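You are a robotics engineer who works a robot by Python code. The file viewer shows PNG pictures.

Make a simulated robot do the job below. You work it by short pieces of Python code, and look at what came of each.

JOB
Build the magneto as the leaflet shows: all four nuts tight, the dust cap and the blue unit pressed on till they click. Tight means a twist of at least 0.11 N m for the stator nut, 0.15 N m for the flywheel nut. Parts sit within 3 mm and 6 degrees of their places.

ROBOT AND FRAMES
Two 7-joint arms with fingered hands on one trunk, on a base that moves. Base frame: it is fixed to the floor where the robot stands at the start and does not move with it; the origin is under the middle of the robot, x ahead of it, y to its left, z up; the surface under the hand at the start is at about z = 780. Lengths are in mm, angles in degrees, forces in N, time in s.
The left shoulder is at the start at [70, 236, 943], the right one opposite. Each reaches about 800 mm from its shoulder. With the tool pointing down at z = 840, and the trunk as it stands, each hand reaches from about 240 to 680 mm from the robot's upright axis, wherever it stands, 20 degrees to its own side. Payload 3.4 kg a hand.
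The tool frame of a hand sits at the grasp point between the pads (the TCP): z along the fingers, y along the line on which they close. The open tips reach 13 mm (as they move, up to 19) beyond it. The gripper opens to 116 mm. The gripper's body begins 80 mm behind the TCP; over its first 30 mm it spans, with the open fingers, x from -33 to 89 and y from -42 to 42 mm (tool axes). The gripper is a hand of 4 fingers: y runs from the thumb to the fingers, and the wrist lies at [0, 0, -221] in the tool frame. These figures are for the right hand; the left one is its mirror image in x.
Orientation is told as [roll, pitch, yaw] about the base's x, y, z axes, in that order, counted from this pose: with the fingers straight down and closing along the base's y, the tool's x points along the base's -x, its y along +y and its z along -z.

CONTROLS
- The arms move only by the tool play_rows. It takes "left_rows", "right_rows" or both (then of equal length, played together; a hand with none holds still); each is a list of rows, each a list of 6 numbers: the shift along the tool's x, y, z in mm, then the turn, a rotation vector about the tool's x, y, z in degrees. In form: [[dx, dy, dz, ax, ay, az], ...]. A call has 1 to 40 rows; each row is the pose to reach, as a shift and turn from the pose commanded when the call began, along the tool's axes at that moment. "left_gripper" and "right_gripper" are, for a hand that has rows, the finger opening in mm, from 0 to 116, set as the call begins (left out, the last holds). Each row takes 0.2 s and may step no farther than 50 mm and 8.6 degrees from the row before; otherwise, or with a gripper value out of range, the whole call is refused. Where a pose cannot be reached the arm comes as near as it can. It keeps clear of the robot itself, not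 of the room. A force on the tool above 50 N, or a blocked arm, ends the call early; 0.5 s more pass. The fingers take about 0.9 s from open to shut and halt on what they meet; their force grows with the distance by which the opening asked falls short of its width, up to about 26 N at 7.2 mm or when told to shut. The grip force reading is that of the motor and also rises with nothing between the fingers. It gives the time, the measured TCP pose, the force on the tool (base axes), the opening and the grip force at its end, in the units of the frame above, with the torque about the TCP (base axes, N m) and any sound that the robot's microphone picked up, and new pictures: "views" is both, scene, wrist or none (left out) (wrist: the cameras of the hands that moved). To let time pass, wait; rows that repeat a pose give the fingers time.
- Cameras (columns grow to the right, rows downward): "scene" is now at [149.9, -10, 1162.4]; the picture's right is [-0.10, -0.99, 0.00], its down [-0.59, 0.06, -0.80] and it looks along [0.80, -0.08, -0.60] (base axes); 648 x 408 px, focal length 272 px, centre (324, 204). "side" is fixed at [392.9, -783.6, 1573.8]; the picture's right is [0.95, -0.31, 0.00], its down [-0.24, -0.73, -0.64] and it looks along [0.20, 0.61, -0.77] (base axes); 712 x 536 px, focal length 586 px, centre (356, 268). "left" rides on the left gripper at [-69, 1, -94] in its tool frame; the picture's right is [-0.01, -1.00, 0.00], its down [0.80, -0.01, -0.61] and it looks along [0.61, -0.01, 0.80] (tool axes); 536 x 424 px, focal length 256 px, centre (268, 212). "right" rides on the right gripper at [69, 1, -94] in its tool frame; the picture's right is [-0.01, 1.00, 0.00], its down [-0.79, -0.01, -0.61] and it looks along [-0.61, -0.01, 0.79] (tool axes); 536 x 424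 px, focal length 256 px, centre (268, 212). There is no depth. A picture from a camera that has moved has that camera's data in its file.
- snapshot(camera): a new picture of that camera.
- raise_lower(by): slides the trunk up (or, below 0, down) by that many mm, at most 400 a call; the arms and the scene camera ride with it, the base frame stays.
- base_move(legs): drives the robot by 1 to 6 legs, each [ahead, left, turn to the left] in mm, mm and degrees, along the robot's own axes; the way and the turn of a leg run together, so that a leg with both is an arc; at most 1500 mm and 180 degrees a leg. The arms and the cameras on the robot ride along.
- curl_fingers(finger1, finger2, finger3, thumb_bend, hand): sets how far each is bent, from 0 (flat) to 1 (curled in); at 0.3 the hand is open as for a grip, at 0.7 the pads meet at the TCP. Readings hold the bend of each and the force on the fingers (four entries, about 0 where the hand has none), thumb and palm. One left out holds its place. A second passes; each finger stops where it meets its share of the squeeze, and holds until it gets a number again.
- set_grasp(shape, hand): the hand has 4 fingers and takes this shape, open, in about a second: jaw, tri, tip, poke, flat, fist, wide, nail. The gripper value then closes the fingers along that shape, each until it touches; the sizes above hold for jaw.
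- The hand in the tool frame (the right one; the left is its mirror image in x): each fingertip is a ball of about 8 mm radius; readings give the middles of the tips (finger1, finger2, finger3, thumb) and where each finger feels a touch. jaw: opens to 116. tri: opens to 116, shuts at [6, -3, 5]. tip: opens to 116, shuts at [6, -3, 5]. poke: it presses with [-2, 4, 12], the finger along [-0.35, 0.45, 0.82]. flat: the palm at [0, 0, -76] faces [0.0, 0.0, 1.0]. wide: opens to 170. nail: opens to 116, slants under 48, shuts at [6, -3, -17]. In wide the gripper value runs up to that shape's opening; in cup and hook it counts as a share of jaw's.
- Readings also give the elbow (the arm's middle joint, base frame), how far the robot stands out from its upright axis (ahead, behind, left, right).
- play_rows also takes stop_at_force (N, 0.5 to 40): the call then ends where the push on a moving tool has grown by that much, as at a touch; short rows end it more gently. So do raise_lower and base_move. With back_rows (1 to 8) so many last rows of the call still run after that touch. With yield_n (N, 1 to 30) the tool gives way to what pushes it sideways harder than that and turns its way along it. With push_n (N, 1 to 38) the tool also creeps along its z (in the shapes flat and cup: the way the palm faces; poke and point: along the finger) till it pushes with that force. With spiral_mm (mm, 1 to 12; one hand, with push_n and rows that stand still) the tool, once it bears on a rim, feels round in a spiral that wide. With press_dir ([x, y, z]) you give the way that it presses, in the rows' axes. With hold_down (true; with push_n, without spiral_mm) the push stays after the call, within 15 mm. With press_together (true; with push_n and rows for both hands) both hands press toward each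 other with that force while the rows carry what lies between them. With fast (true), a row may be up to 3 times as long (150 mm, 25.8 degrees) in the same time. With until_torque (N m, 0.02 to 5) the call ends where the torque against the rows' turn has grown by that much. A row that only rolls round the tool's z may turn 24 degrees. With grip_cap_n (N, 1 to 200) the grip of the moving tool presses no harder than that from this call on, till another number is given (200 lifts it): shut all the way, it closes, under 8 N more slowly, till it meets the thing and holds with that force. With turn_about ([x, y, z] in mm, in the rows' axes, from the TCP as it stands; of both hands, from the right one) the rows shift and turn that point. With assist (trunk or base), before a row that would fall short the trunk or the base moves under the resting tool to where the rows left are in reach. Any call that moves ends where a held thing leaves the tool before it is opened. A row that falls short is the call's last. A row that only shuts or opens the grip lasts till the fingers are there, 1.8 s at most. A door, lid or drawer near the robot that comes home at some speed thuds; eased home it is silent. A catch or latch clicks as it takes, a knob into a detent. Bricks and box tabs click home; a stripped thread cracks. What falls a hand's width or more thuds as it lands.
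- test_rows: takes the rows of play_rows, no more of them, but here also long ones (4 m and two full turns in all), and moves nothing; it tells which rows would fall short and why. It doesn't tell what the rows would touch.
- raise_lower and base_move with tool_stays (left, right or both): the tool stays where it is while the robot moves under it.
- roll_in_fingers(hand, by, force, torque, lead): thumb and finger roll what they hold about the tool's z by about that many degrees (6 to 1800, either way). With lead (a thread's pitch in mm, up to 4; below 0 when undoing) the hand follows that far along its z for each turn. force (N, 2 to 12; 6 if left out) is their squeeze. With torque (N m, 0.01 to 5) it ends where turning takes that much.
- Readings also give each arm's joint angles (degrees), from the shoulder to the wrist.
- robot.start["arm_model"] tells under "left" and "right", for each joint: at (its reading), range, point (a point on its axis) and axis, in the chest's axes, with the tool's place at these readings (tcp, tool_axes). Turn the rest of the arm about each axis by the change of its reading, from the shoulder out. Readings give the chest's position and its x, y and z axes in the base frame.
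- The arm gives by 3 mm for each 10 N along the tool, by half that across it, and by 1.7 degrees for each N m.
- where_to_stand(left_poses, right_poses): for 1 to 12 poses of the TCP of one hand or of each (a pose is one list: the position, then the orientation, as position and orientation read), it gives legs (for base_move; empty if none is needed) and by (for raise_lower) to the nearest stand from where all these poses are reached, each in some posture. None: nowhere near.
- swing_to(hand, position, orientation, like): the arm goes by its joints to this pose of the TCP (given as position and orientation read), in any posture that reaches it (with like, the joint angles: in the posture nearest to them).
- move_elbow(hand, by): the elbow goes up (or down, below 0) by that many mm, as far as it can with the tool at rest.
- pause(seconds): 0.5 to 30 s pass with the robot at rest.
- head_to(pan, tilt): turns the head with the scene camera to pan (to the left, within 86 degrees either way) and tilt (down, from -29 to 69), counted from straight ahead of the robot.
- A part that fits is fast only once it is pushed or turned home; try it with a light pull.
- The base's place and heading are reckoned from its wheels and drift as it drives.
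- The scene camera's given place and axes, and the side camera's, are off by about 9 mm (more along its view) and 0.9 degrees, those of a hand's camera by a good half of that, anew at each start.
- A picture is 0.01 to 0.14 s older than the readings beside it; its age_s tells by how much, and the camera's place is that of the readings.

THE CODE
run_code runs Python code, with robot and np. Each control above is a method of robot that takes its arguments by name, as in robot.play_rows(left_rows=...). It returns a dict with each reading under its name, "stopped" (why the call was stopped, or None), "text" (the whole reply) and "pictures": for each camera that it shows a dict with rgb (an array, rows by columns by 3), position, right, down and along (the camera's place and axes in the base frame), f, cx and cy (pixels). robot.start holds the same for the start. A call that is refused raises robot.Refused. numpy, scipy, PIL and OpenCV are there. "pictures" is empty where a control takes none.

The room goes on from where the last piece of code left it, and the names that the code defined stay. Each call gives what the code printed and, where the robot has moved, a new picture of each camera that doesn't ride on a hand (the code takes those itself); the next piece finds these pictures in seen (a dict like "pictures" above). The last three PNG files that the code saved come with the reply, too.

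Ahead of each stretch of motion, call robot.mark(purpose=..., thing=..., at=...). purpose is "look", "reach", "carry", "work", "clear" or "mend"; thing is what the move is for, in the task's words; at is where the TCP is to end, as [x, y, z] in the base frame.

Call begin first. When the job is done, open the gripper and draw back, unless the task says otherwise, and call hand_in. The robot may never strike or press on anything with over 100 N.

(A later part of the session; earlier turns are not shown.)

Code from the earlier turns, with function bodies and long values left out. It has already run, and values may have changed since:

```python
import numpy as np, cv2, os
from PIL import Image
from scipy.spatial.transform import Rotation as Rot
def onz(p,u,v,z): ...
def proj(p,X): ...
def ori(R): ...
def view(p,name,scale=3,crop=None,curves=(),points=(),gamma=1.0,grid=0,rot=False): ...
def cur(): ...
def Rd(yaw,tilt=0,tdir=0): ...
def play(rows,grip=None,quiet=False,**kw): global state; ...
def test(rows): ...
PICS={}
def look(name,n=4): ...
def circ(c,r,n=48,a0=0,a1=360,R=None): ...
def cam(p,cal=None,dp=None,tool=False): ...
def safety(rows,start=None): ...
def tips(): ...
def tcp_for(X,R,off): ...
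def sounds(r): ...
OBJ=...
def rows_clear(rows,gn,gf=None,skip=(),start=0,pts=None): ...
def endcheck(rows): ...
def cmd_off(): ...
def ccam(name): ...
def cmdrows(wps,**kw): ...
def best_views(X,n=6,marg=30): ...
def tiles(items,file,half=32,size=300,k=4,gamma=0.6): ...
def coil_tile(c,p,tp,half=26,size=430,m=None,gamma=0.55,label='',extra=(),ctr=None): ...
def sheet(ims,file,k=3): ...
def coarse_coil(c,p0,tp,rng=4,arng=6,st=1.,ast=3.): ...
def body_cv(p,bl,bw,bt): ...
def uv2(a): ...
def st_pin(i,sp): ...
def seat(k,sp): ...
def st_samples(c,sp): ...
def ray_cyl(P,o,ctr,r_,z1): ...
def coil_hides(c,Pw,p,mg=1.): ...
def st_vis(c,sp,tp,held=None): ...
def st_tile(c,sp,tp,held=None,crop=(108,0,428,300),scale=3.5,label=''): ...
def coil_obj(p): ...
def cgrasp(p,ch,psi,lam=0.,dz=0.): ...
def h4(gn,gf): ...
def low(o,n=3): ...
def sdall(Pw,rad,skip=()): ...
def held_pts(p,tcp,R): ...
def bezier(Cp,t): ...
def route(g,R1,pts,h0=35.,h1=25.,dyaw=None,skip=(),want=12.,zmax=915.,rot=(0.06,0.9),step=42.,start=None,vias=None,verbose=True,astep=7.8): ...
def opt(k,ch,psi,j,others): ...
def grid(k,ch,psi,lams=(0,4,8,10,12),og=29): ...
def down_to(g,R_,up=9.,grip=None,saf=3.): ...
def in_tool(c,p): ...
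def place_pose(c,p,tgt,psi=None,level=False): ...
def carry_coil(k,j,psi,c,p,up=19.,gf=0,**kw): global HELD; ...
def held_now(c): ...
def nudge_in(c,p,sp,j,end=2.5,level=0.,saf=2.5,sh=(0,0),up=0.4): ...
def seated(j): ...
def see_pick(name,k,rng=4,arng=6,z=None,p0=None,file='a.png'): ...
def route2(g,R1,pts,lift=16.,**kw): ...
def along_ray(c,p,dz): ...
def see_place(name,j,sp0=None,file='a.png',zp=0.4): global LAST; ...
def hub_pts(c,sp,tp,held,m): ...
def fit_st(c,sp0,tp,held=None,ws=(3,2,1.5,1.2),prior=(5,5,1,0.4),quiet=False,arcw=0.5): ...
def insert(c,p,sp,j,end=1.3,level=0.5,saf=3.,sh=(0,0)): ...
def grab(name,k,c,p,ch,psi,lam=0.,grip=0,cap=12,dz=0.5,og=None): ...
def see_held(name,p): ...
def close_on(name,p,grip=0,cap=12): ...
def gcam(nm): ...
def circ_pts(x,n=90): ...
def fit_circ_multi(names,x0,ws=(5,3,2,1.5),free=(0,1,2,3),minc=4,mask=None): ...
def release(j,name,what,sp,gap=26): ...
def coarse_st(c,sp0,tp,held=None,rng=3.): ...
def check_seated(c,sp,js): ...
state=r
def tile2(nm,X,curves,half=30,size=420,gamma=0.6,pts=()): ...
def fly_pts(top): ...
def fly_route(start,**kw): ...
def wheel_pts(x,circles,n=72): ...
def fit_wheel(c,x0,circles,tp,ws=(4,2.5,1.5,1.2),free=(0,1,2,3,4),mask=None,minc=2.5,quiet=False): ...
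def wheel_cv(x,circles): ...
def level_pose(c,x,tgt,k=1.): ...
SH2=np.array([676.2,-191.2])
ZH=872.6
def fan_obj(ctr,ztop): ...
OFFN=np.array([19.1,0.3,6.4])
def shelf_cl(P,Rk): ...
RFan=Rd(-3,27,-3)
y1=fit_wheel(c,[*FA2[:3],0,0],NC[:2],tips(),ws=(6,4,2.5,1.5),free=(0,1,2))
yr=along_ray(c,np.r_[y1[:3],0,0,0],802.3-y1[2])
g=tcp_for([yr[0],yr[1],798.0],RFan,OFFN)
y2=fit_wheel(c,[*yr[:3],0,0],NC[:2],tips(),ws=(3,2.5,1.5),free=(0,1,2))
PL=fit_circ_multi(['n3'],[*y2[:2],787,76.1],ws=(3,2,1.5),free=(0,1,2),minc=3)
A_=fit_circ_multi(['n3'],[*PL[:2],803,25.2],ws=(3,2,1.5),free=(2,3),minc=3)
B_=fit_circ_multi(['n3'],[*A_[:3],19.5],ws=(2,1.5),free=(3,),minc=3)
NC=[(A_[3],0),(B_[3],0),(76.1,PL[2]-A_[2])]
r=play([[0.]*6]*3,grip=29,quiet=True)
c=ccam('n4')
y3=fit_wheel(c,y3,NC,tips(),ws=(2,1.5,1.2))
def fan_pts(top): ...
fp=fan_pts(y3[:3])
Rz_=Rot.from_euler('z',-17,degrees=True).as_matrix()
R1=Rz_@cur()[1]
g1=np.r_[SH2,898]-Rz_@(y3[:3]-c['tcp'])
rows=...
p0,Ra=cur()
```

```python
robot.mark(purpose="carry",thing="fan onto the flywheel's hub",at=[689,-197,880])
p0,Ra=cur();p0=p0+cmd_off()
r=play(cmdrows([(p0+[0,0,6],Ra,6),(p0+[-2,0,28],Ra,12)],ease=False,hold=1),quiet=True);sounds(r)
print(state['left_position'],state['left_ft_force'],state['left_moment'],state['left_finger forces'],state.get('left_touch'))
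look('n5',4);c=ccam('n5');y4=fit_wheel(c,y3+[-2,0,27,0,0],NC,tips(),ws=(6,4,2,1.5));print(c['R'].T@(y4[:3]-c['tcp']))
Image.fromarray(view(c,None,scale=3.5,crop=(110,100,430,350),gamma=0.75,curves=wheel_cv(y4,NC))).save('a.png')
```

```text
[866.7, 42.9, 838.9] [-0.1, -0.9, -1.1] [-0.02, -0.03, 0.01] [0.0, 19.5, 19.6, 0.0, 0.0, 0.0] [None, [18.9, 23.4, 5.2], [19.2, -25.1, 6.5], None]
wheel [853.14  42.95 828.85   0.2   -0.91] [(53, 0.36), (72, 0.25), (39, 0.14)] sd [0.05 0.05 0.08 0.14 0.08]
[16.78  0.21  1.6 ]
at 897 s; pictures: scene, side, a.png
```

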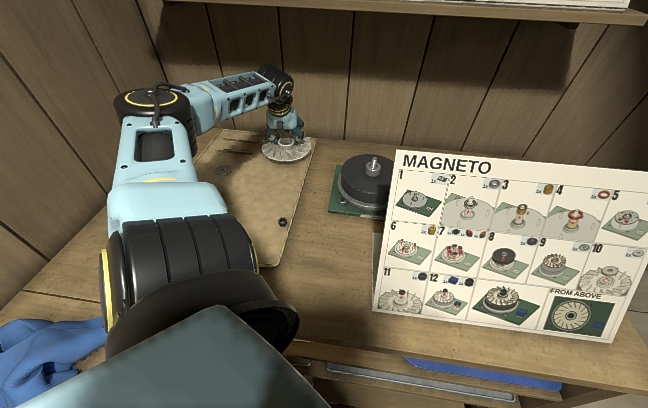

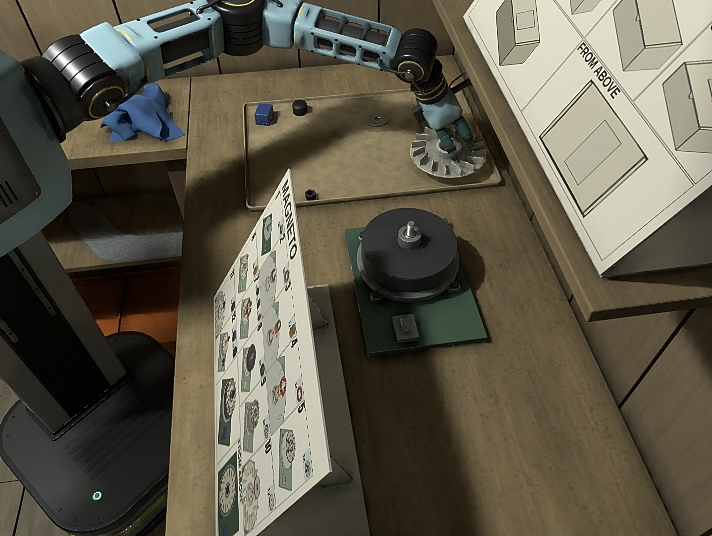

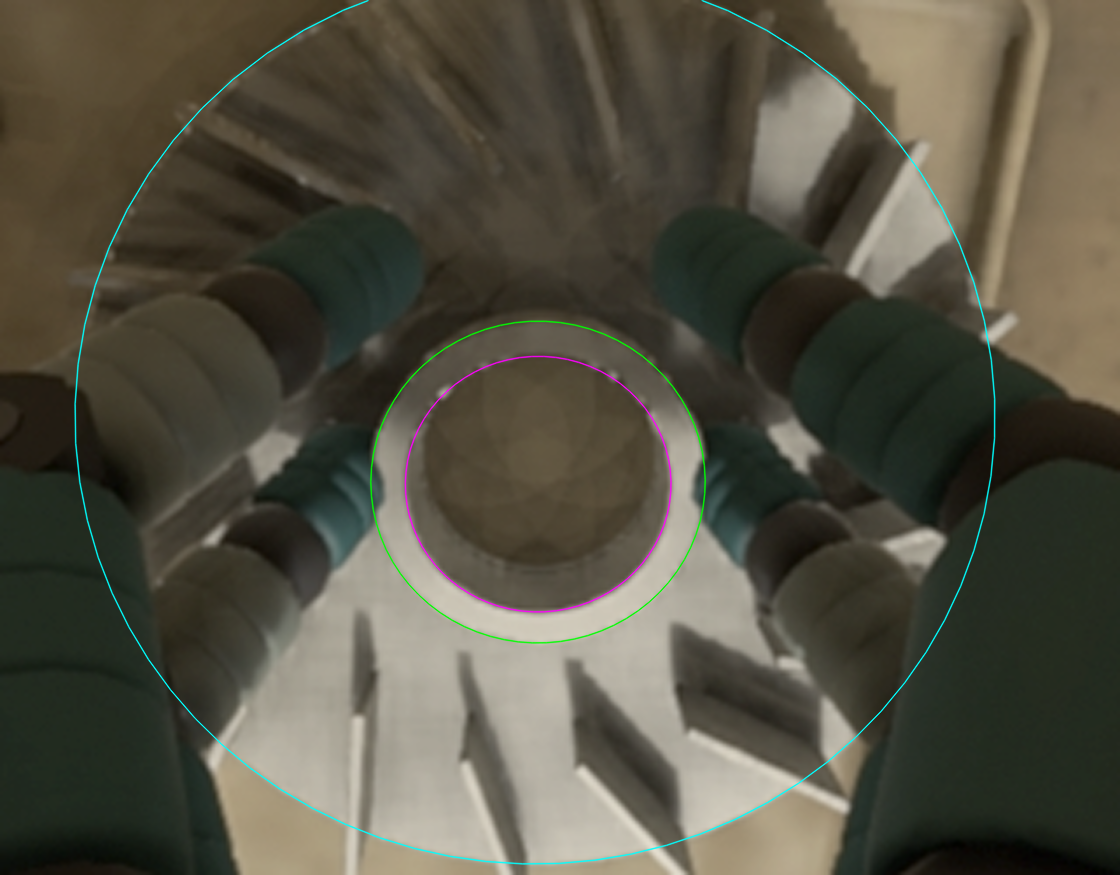

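```python
R1=Rz_@cur()[1];g1=np.r_[SH2,898]-Rz_@(y4[:3]-c['tcp'])
rows=route(g1,R1,np.vstack([h4(30,43)[0],fp]),h0=25,h1=80,want=13,zmax=952,step=34,vias=[np.array([830,20,940,700,-150,990.]),np.array([800,20,920,680,-160,1000.])])
assert min(safety(rows))>14 and 'every row' in test(rows)
r=play(rows+[rows[-1]]);sounds(r);print(state['left_finger forces'])
look('n6',5);c=ccam('n6');y5=fit_wheel(c,np.r_[SH2,898,0,-0.9],NC,tips(),ws=(4,2,1.5));print(c['R'].T@(y5[:3]-c['tcp']))
inb=lambda c_,P,K=None,x=None:np.array([np.linalg.norm(onz(c_,*proj(c_,q),y5[2]-dz_)[:2]-y5[:2])<18.5 for q in P for dz_ in (0,18)]).reshape(-1,2).all(1)
TP2=fit_circ_multi(['n6'],[*SH2,896,5.3],ws=(4,2,1.5,1),free=(0,1,3),minc=3)
HB=fit_circ_multi(['n6'],[*TP2[:2],ZH,10.4],ws=(3,2,1.5,1),free=(0,1),minc=3,mask=inb)
Image.fromarray(tile2('n6',y5[:3],wheel_cv(y5,NC)[:2]+[circ(TP2[:3],TP2[3],40),circ(HB[:3],10.4,40),circ(HB[:3],18.3,40)],half=34,size=900)).save('a.png')
```

```text
route rows 12 slack -0.6 mid-clear 12.4 len 350 zmax 948 ends 16.3 7.7 safety (43, 50) every row is in reach mid [[811.0, -35.0, 886.0], [757.0, -108.0, 927.0], [699.0, -184.0, 943.0]]
stopped: None | clock 900.7 | position [688.1, -195.4, 909.4] | orientation [0.1, -27.0, -20.3] | ft_force [-0.3, 0.8, -0.9] | moment [-0.01, 0.0, -0.01] | finger_gap 31.7 | grasp_force 0.0 | joint angles [-34.2, 108.5, 27.2, 101.7, -101.7, 66.1, -24.0] | elbow [504.4, 129.5, 1159.6]
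    left_touch : [None, [17.6, 23.9, 6.2], [18.3, -25.1, 5.7], None]
    left joints allow a turn about the tool's z of : [150.0, -190.0]
[0.1, 24.5, 24.4, 0.0, 0.0, 0.0]
wheel [ 675.35 -190.31  898.76    0.17   -0.61] [(56, 0.39), (68, 0.27), (40, 0.17)] sd [0.05 0.06 0.1  0.13 0.1 ]
[16.61  0.01  1.81]
circle [ 676.3  -190.72  896.      5.36] [('n6', 88, 0.1)]
circle [ 676.26 -190.88  872.6    10.4 ] [('n6', 67, 0.3)]
at 901 s; pictures: scene, side, a.png
```

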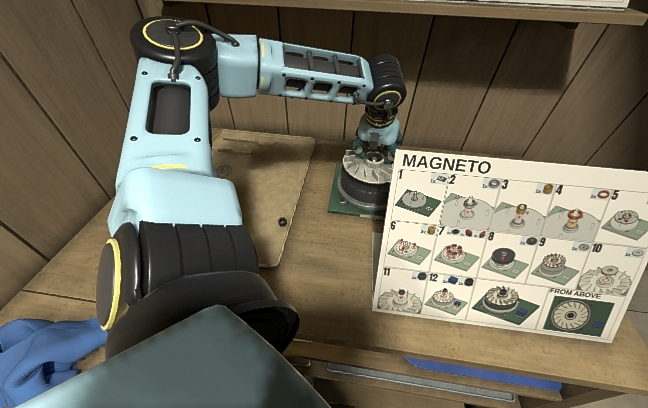

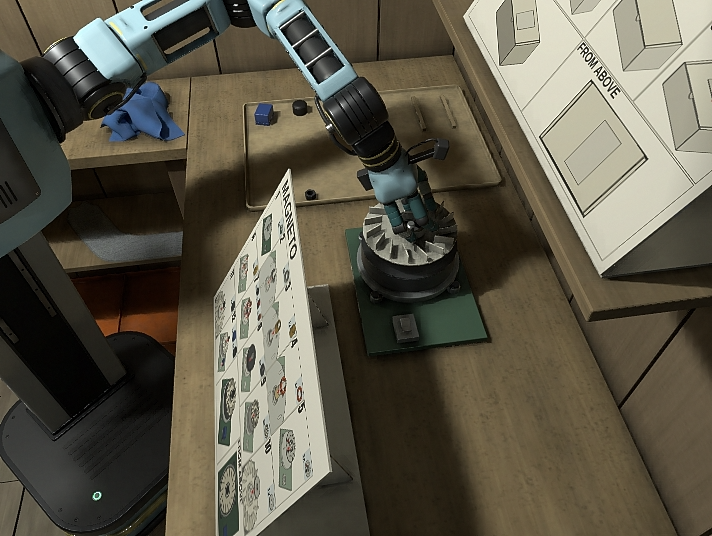

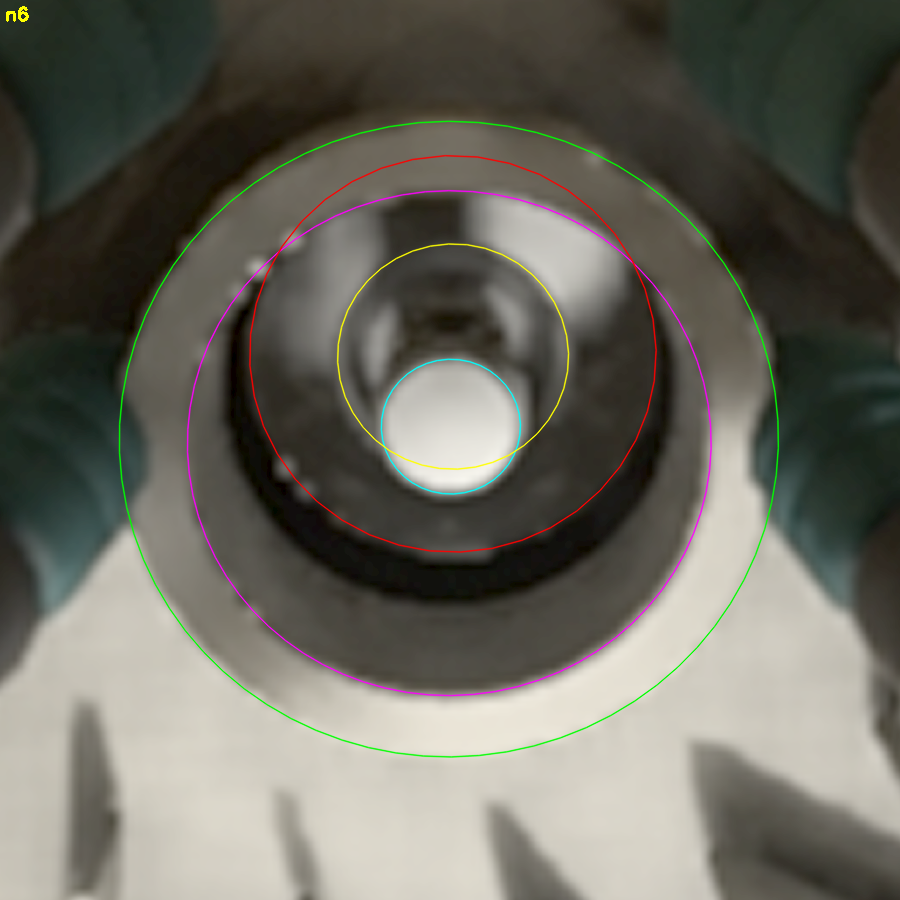

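```python
g3,R3=level_pose(c,y5,np.r_[676.15,-190.8,894],k=0.7);g4=g3-[0,0,25.5]
r=play(cmdrows([(g3,R3,3),(g4,R3,4.3)],ease=False,hold=1),stop_at_force=4);sounds(r);print(state['left_finger forces'])
look('n7',5);c=ccam('n7');y6=fit_wheel(c,np.r_[SH2,c['tcp'][2]-10.5,0,0],NC,tips(),ws=(4,2,1.5));print(c['R'].T@(y6[:3]-c['tcp']))
TP2=fit_circ_multi(['n7'],[*SH2,896,5.35],ws=(4,2,1.5,1),free=(0,1,2),minc=3)
Image.fromarray(tile2('n7',y6[:3],wheel_cv(y6,NC)[:2]+[circ(TP2[:3],TP2[3],40),circ(HB[:3],10.4,40),circ(HB[:3],18.3,40)],half=34,size=900)).save('a.png')
```

```text
stopped: stopped in row 9 (left hand): the force on the tool changed by as much as was asked; the commanded pose now lies on the row's line, as far along as the tool got | clock 903.5 | position [688.2, -195.4, 880.9] | orientation [0.0, -26.3, -20.1] | ft_force [-0.4, -0.1, 1.3] | moment [-0.01, 0.04, 0.0] | finger_gap 31.7 | grasp_force 0.0 | joint angles [-37.7, 109.2, 25.9, 100.9, -102.5, 61.9, -22.5] | elbow [506.6, 122.0, 1154.7]
    left_touch : [None, [17.8, 24.8, 6.0], [19.6, -24.4, 5.9], None]
    left joints allow a turn about the tool's z of : [150.0, -190.0]
    stopped in row 9 (left hand) : the force on the tool changed by as much as was asked; the commanded pose now lies on the row's line, as far along as the tool got
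[0.0, 24.2, 24.5, 0.0, 0.0, 0.1]
wheel [ 676.22 -191.31  870.87    0.41    0.06] [(56, 0.29), (72, 0.58), (43, 0.21)] sd [0.05 0.05 0.09 0.12 0.1 ]
[16.32 -0.15  1.77]
circle [ 674.77 -191.25  890.01    5.35] [('n7', 65, 0.18)]
at 904 s; pictures: scene, side, a.png
```

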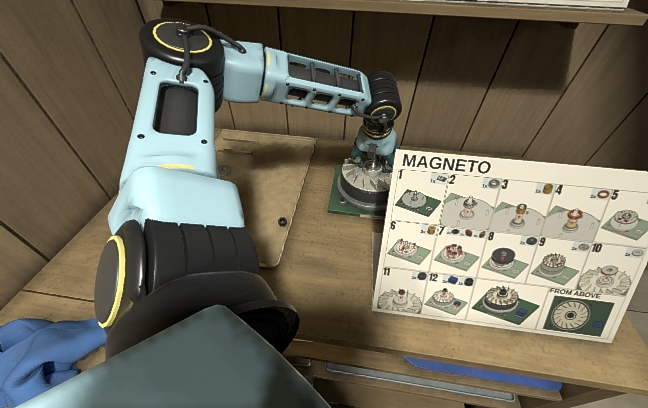

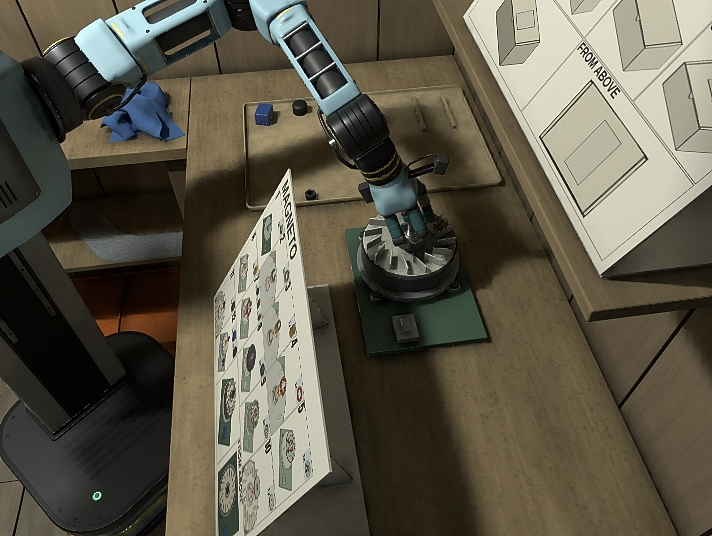

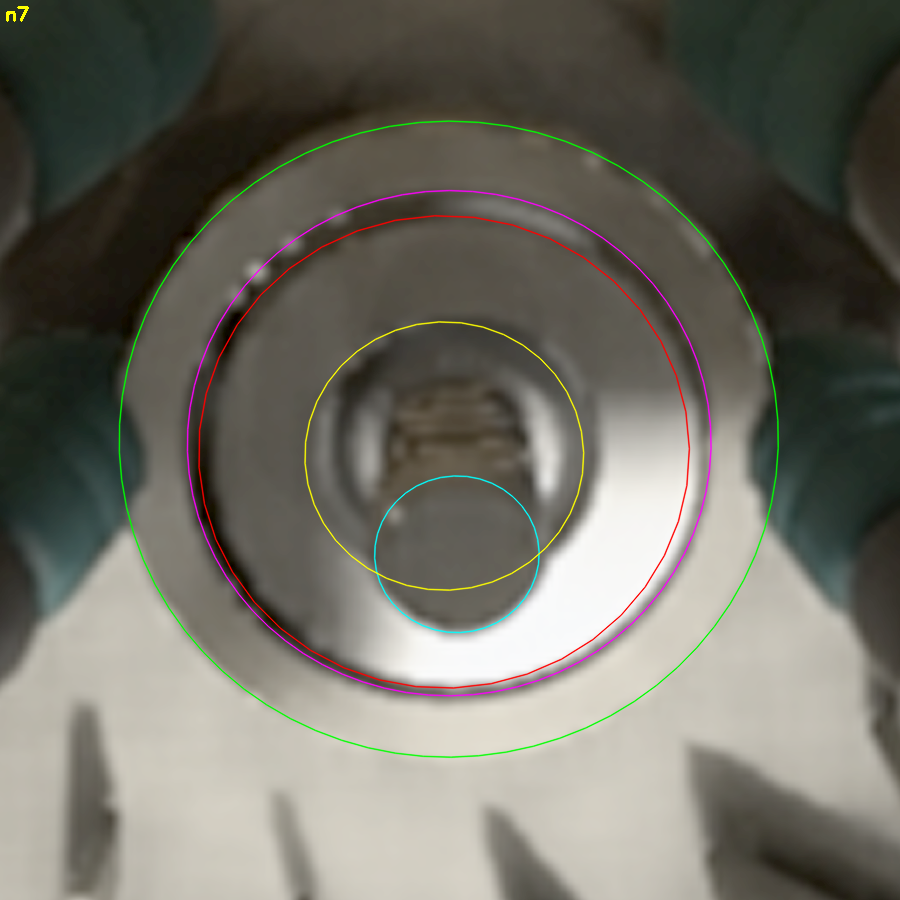

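```python
robot.mark(purpose="clear",thing="fan",at=[688,-195,915])
r=play([[0.]*6]*3,grip=52,quiet=True);sounds(r);print(state['left_finger forces'],state['left_ft_force'],tips()[:,1])
look('n8',5);c=ccam('n8');y7=fit_wheel(c,y6,NC,tips(),ws=(3,2,1.5))
OBJ['fan']=fan_obj(SH2,870.8)
Xw=np.array([767.5,222.2,787]);bv=best_views(Xw,30,marg=10);print(bv)
tiles([(n_,Xw) for n_ in [b[1] for b in bv[:12]]],'a.png',half=32,size=320,k=4)
```

```text
[0.0, 13.3, 13.3, 0.1, 0.0, 0.1] [0.5, -0.6, -1.8] [ 34.2  28.9 -28.9 -34.2]
wheel [ 675.82 -189.96  869.89   -0.66   -2.06] [(37, 0.54), (67, 0.42), (25, 0.2)] sd [0.06 0.08 0.17 0.24 0.15]
[(89, 'G', 508, 41), (91, 'F', 506, 42), (98, 'E', 485, 41), (139, 'O2', 99, 230), (154, 'O', 119, 208), (163, 'ST2', 183, 410), (164, 'ST3', 183, 408), (180, 'B', 114, 55), (180, 'C', 416, 142), (188, 'ST1', 191, 387), (190, 'n5', 29, 345), (192, 'n1', 31, 344), (193, 'ST4', 196, 374), (197, 'M', 335, 258), (208, 'c4b', 33, 294), (208, 'c4c', 33, 294), (226, 'c4a', 52, 264), (299, 'c5b', 135, 397), (299, 'c5c', 135, 397), (312, 'c5e', 57, 361), (312, 'c5f', 56, 361), (321, 'c5d', 58, 344), (322, 'c5a', 140, 369), (343, 'W2b', 55, 373), (345, 'W12b', 55, 371), (347, 'A', 11, 125), (347, 'V11', 58, 370), (347, 'W0b', 59, 370), (347, 'W17b', 57, 369), (350, 'W10b', 58, 366)]
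at 905 s; pictures: scene, side, a.png
```

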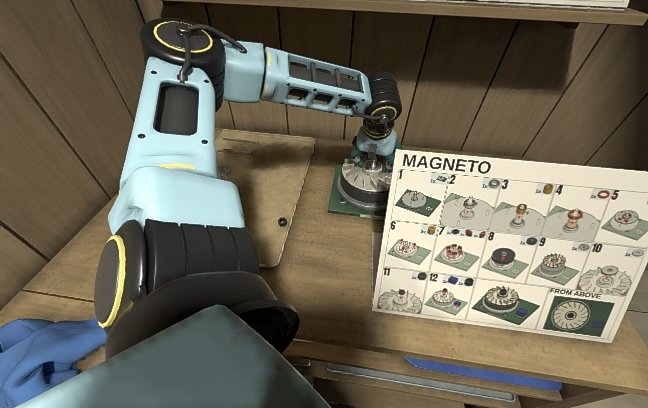

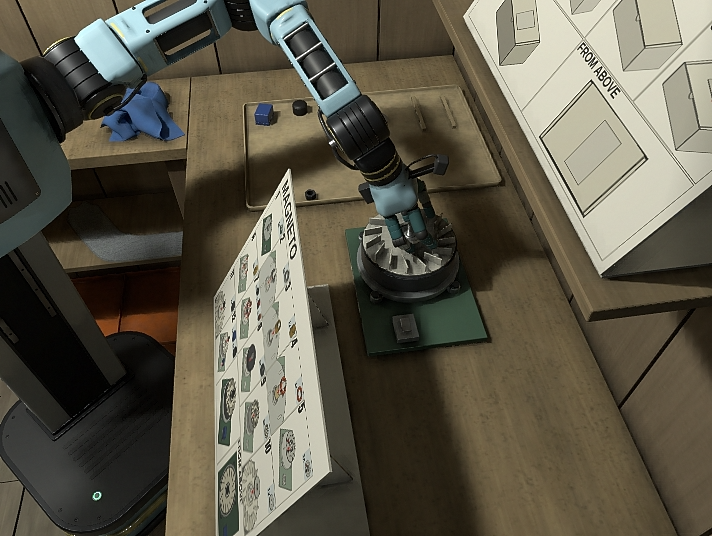

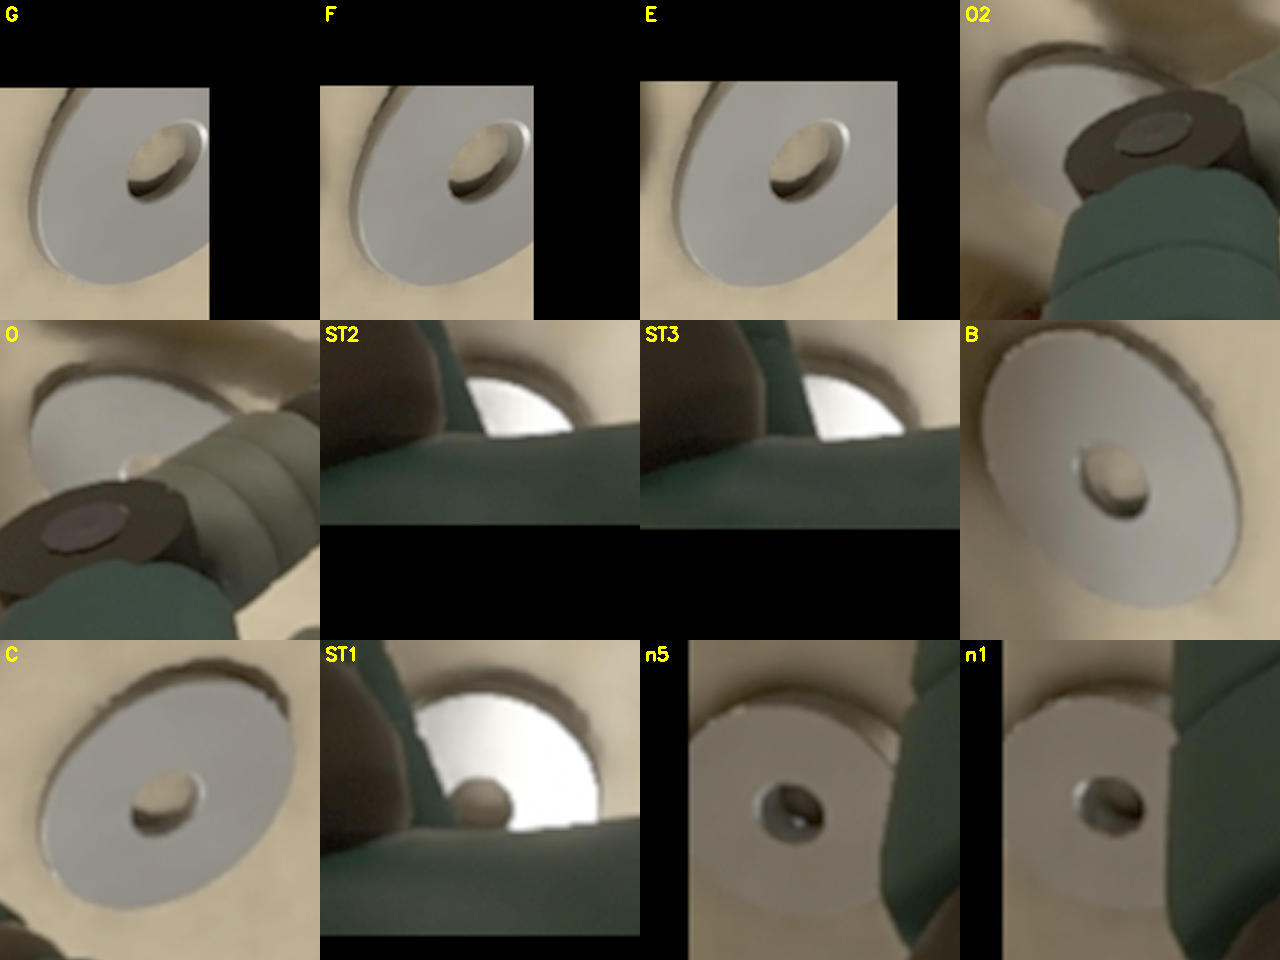

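```python
for gp in (57,57,57):
    r=play([[0.]*6]*3,grip=gp if gp!=globals().get('_lastg') else None,quiet=True);_lastg=gp;sounds(r);print(state['clock'],state['left_finger forces'],state['left_ft_force'],tips()[:,1],state.get('left_touch'))
    if max(state['left_finger forces'])<1: break
_lastg=None
look('n8',5);c=ccam('n8');y7=fit_wheel(c,y6,NC,tips(),ws=(3,2,1.5))
```

```text
907.4 [0.0, 0.0, 0.0, 0.0, 0.0, 0.0] [-1.1, 0.0, -0.2] [ 36.4  34.3 -34.2 -36.8] None
wheel [ 675.91 -190.32  871.47    0.13   -0.43] [(68, 0.35), (72, 0.24), (45, 0.17)] sd [0.05 0.04 0.09 0.12 0.09]
at 907 s; pictures: scene, side
```

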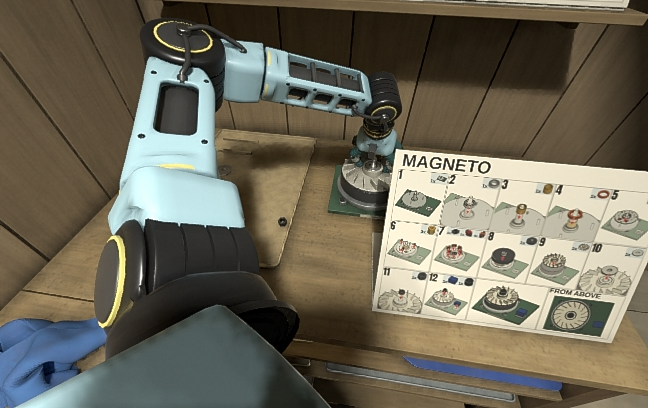

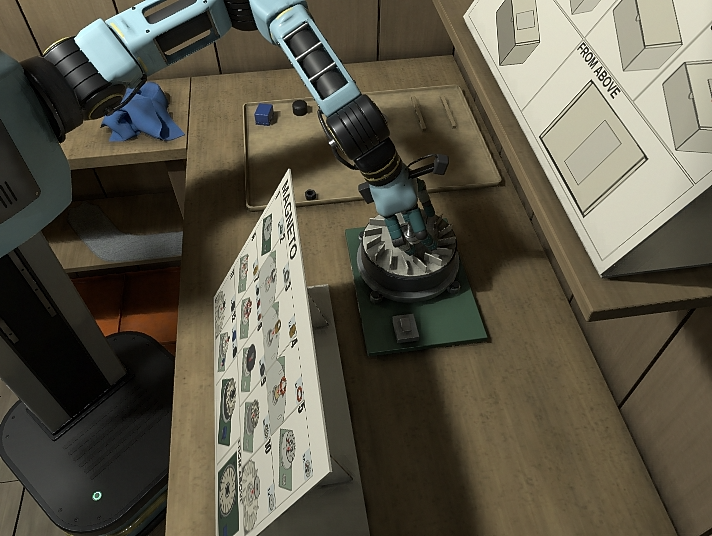

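```python
nm_=['E','C','B','O','c1a','n1','ST1']
W1=fit_circ_multi(nm_,[767.5,222.2,787.5,23.6],ws=(3,2,1.5),minc=3)
out=[]
for n_ in ('E','G','C','B','n1','c1a'):
    a=fit_circ_multi([n_],W1,ws=(3,2,1.5),free=(0,1),minc=3);b=fit_circ_multi([n_],[*a[:3],6.6],ws=(2,1.5),free=(3,),minc=3)
    out.append(tile2(n_,a,[circ(a[:3],a[3],60),circ(a[:3],b[3],60),circ(a[:3]-[0,0,3],a[3],60),circ(a[:3]-[0,0,3],b[3],60)],half=30,size=430))
sheet(out,'a.png',3)
print([k for k in PICS if 'tips' in PICS[k] and PICS[k]['tips'][:,2].mean()<-5])
```

```text
circle [767.65 221.83 788.47  23.65] [('E', 46, 0.48), ('C', 90, 0.19), ('B', 73, 0.41), ('O', 26, 0.42), ('c1a', 40, 0.31), ('n1', 8, 0.5), ('ST1', 30, 1.02)]
circle [767.37 221.82 788.47  23.65] [('E', 46, 0.19)]
circle [767.37 221.82 788.47   6.52] [('E', 89, 0.42)]
circle [767.44 222.27 788.47  23.65] [('G', 41, 0.33)]
circle [767.44 222.27 788.47   6.73] [('G', 67, 0.46)]
circle [767.67 221.88 788.47  23.65] [('C', 90, 0.19)]
circle [767.67 221.88 788.47   6.5 ] [('C', 69, 0.37)]
circle [767.3  222.95 788.47  23.65] [('B', 79, 0.42)]
circle [767.3  222.95 788.47   6.58] [('B', 83, 0.23)]
circle [768.26 221.38 788.47  23.65] [('n1', 8, 0.35)]
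circle [768.26 221.38 788.47   6.6 ] [('n1', 0, None)]
circle [767.81 221.67 788.47  23.65] [('c1a', 39, 0.14)]
circle [767.81 221.67 788.47   6.94] [('c1a', 25, 0.36)]
['U1', 'U2']
at 907 s; pictures: a.png
```

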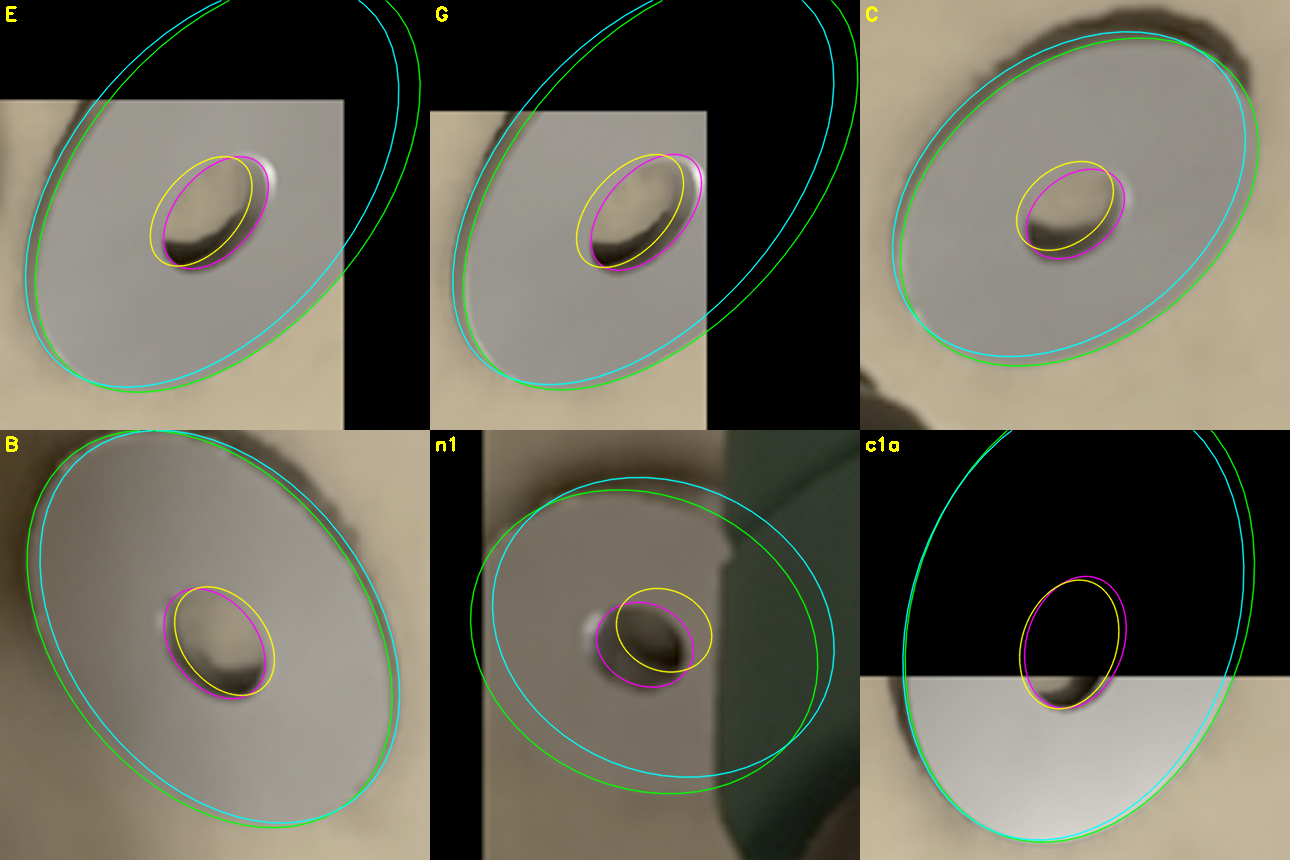

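```python
for n_ in ('U1','U2'): print(n_,PICS[n_]['tips'],PICS[n_]['tcp'],ori(PICS[n_]['R']))
Image.fromarray(view(cam(PICS['U2']),None,scale=2.4,gamma=0.7)).save('a.png')
print(robot.start['text'][:3000] if 'text' in robot.start else '')
```

```text
U1 [[-19.3  21.1 -16.6]
 [ 19.   22.  -16.7]
 [ 18.5 -21.4 -17.3]
 [-18.5 -20.3 -17.5]] [489.9 213.1 847.5] [ 0.   0.  30.3]
U2 [[-19.3  21.1 -16.6]
 [ 19.   22.  -16.7]
 [ 18.5 -21.4 -17.3]
 [-18.5 -20.3 -17.5]] [489.9 213.1 847.5] [ 0.   0.  30.3]
clock: 0.0
left_position: [473.3, 208.4, 1065.5]
left_orientation: [0.0, 0.0, -0.1]
left_ft_force: [1.1, -0.2, -0.6]
left_moment: [0.01, 0.01, -0.02]
left_finger_gap: 115.8
left_grasp_force: 0.0
left_shape: jaw
left_bend: [0.3, 0.3, 0.3, 0.3]
left_finger forces: [0.1, 0.1, 0.1, 0.0, 0.0, 0.0]
left_fingertips: [[-18.4, 66.1, 5.0], [18.8, 65.4, 4.8], [19.4, -66.1, 5.0], [-18.9, -66.0, 5.3]]
left_joint angles: [143.3, 26.1, -114.4, 59.7, -49.7, 115.2, -57.6]
left_elbow: [233.3, 330.7, 1140.2]
right_position: [411.7, -221.1, 1050.8]
right_orientation: [0.0, 0.1, 0.1]
right_ft_force: [0.1, 0.2, -0.6]
right_moment: [0.0, 0.0, 0.02]
right_finger_gap: 115.9
right_grasp_force: 0.0
right_shape: jaw
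right_bend: [0.3, 0.3, 0.3, 0.3]
right_finger forces: [0.0, 0.0, 0.1, 0.0, 0.0, 0.0]
right_fingertips: [[19.3, 66.3, 5.4], [-19.5, 66.5, 4.8], [-19.0, -65.9, 5.1], [19.4, -66.3, 4.7]]
right_joint angles: [146.4, 40.2, -107.8, 82.2, -49.9, 115.2, 134.3]
right_elbow: [202.9, -392.9, 1127.1]
trunk travel left (down, up): [-450.0, 490.0]
robot x, y, heading: [0.1, 1.8, -0.3]
stands out: [569.0, 263.0, 407.0, 465.0]
chest position: [2.3, -0.0, 943.3]
chest axes: [[1.0, 0.0, -0.0025], [0.0, 1.0, 0.0002], [0.0025, -0.0002, 1.0]]
head pan, tilt: [-5.8, 36.5]
at 907 s; pictures: a.png
```

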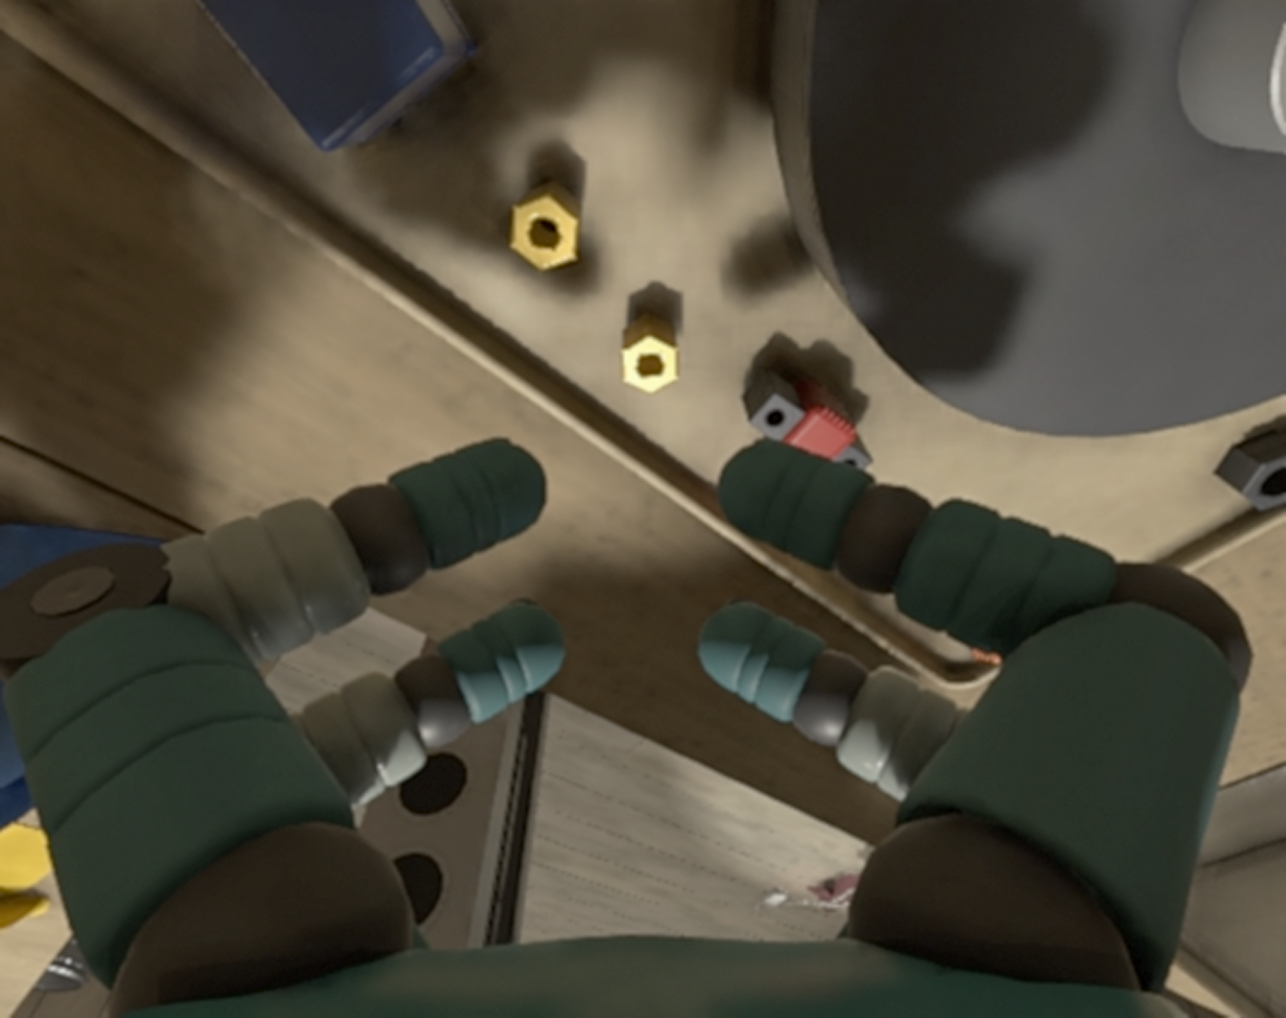

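```python
p0,Ra=cur();p0=p0+cmd_off();Rm=Rd(-20,16,-20)
rows=cmdrows([(p0+[0,0,20],Ra,14),(p0+[0,12,45],Rd(-20,22,-20),22),(np.array([700,-95,905.]),Rm,36)]);print(safety(rows),test(rows),rows_clear(rows,0,pts=h4(57,57),start=1))
assert min(safety(rows))>14
r=play(rows,quiet=True);sounds(r)
robot.mark(purpose="reach",thing="washer",at=[768,222,778])
r=robot.set_grasp(shape='nail',hand='left');state=r;print(tips(),state['left_finger_gap'])
RW=Rd(-20);gW=np.array([W1[0],W1[1],777.5])-RW@np.array([0.2,0.3,0])
rows=cmdrows([(np.array([745,120,850.]),RW),(gW+[0,0,22],RW,30)],hold=1);print(safety(rows),test(rows))
r=play(rows,grip=40);sounds(r);print(tips())
look('w1',6);c=ccam('w1');WC=[(23.65,0),(6.55,0)]
z1=fit_wheel(c,[*W1[:3],0,0],WC,None,ws=(4,2.5,1.5),free=(0,1,2))
Image.fromarray(view(c,None,scale=2.4,gamma=0.75,curves=wheel_cv(z1,WC))).save('a.png')
```

```text
(60, 42) every row is in reach (6.5, 'fan', 1, 1)
[[-19.4  64.    5.1]
 [ 20.   64.6   5.4]
 [ 18.6 -64.8   4.9]
 [-17.8 -65.4   4.9]] 115.2
(56, 140) every row is in reach
stopped: None | clock 913.1 | position [768.6, 219.8, 798.9] | orientation [0.0, -0.3, -20.1] | ft_force [-0.4, 0.3, 0.1] | moment [0.0, 0.01, -0.04] | finger_gap 40.5 | grasp_force 0.0 | joint angles [-28.8, 69.2, 51.9, 50.0, -117.4, 93.5, -106.3] | elbow [461.7, 215.2, 1016.6]
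    left joints allow a turn about the tool's z of : [60.0, -290.0]
[[-19.8  25.5 -15.7]
 [ 19.4  26.3 -16.4]
 [ 19.7 -26.  -16. ]
 [-18.8 -27.5 -14.5]]
wheel [766.84 223.04 787.31   0.     0.  ] [(72, 0.25), (72, 0.48)] sd [0.14 0.07 0.2 ]
at 913 s; pictures: scene, side, a.png
```

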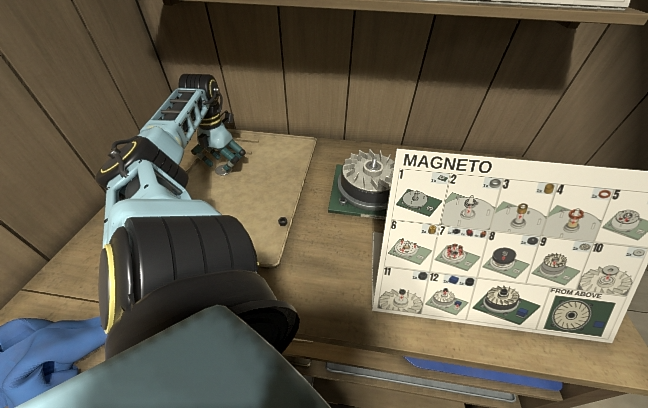

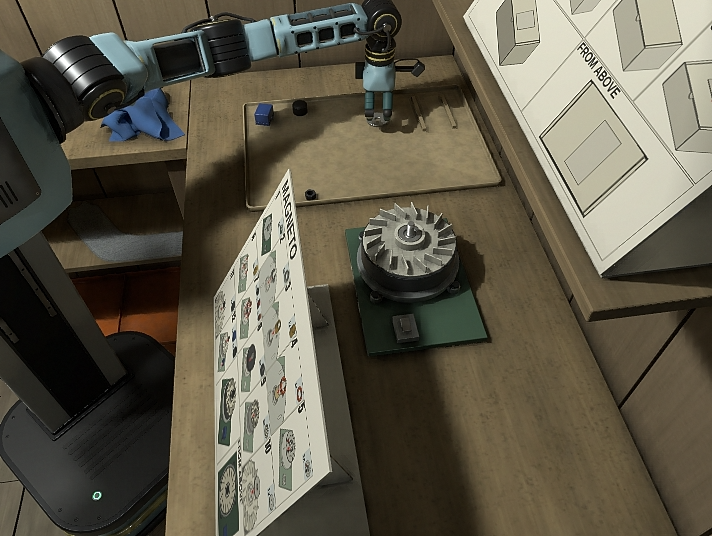

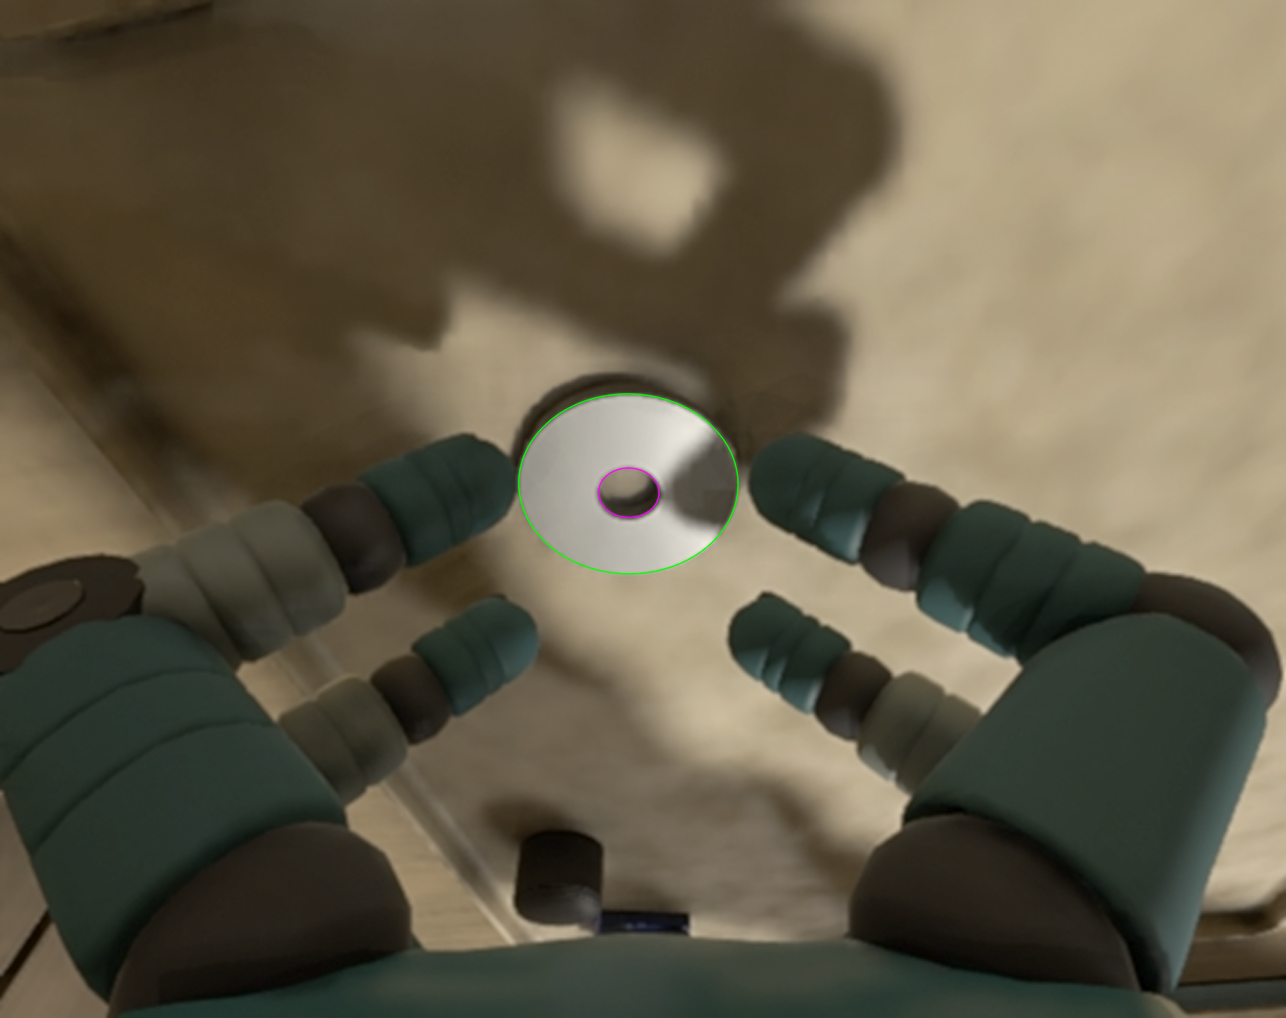

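```python
zc=along_ray(c,np.r_[z1[:3],0,0,0],0.4);Ra=cur()[1];gW=np.array([zc[0],zc[1],775.5])-Ra@np.array([0.2,0.0,0]);RWc=RW@c['R'].T@Ra
r=play(cmdrows([(gW+[0,0,10],RWc,7),(gW,RWc,2.5)],ease=False),grip=46,stop_at_force=2.5);print(state['left_finger forces'],state.get('left_touch'),tips())
look('w2',6);c=ccam('w2');z2=fit_wheel(c,[*zc[:3],0,0],WC,None,ws=(3,2,1.5),free=(0,1,2));print('washer in tool',c['R'].T@(z2[:3]-c['tcp']))
Image.fromarray(view(c,None,scale=5,crop=(150,150,390,320),gamma=0.75,curves=wheel_cv(z2,WC))).save('a.png')
```

```text
stopped: stopped in row 7 (left hand): the force on the tool changed by as much as was asked; the commanded pose now lies on the row's line, as far along as the tool got | clock 915.2 | position [768.3, 223.5, 779.2] | orientation [0.1, 0.0, -20.1] | ft_force [0.2, -0.2, 1.0] | moment [-0.02, 0.02, 0.04] | finger_gap 46.4 | grasp_force 0.1 | joint angles [-27.3, 68.8, 47.9, 48.0, -116.4, 90.7, -106.9] | elbow [459.9, 214.9, 1009.4]
    left joints allow a turn about the tool's z of : [60.0, -290.0]
    stopped in row 7 (left hand) : the force on the tool changed by as much as was asked; the commanded pose now lies on the row's line, as far along as the tool got
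[0.2, 0.0, 0.4, 0.0, 0.0, 0.0] None [[-18.5  26.9 -13.4]
 [ 19.1  28.  -14.4]
 [ 18.6 -27.5 -13.9]
 [-19.1 -27.9 -14.1]]
wheel [766.28 221.93 787.33   0.     0.  ] [(71, 0.18), (72, 0.46)] sd [0.12 0.05 0.15]
washer in tool [ 0.41 -1.15 -8.28]
at 915 s; pictures: scene, side, a.png
```

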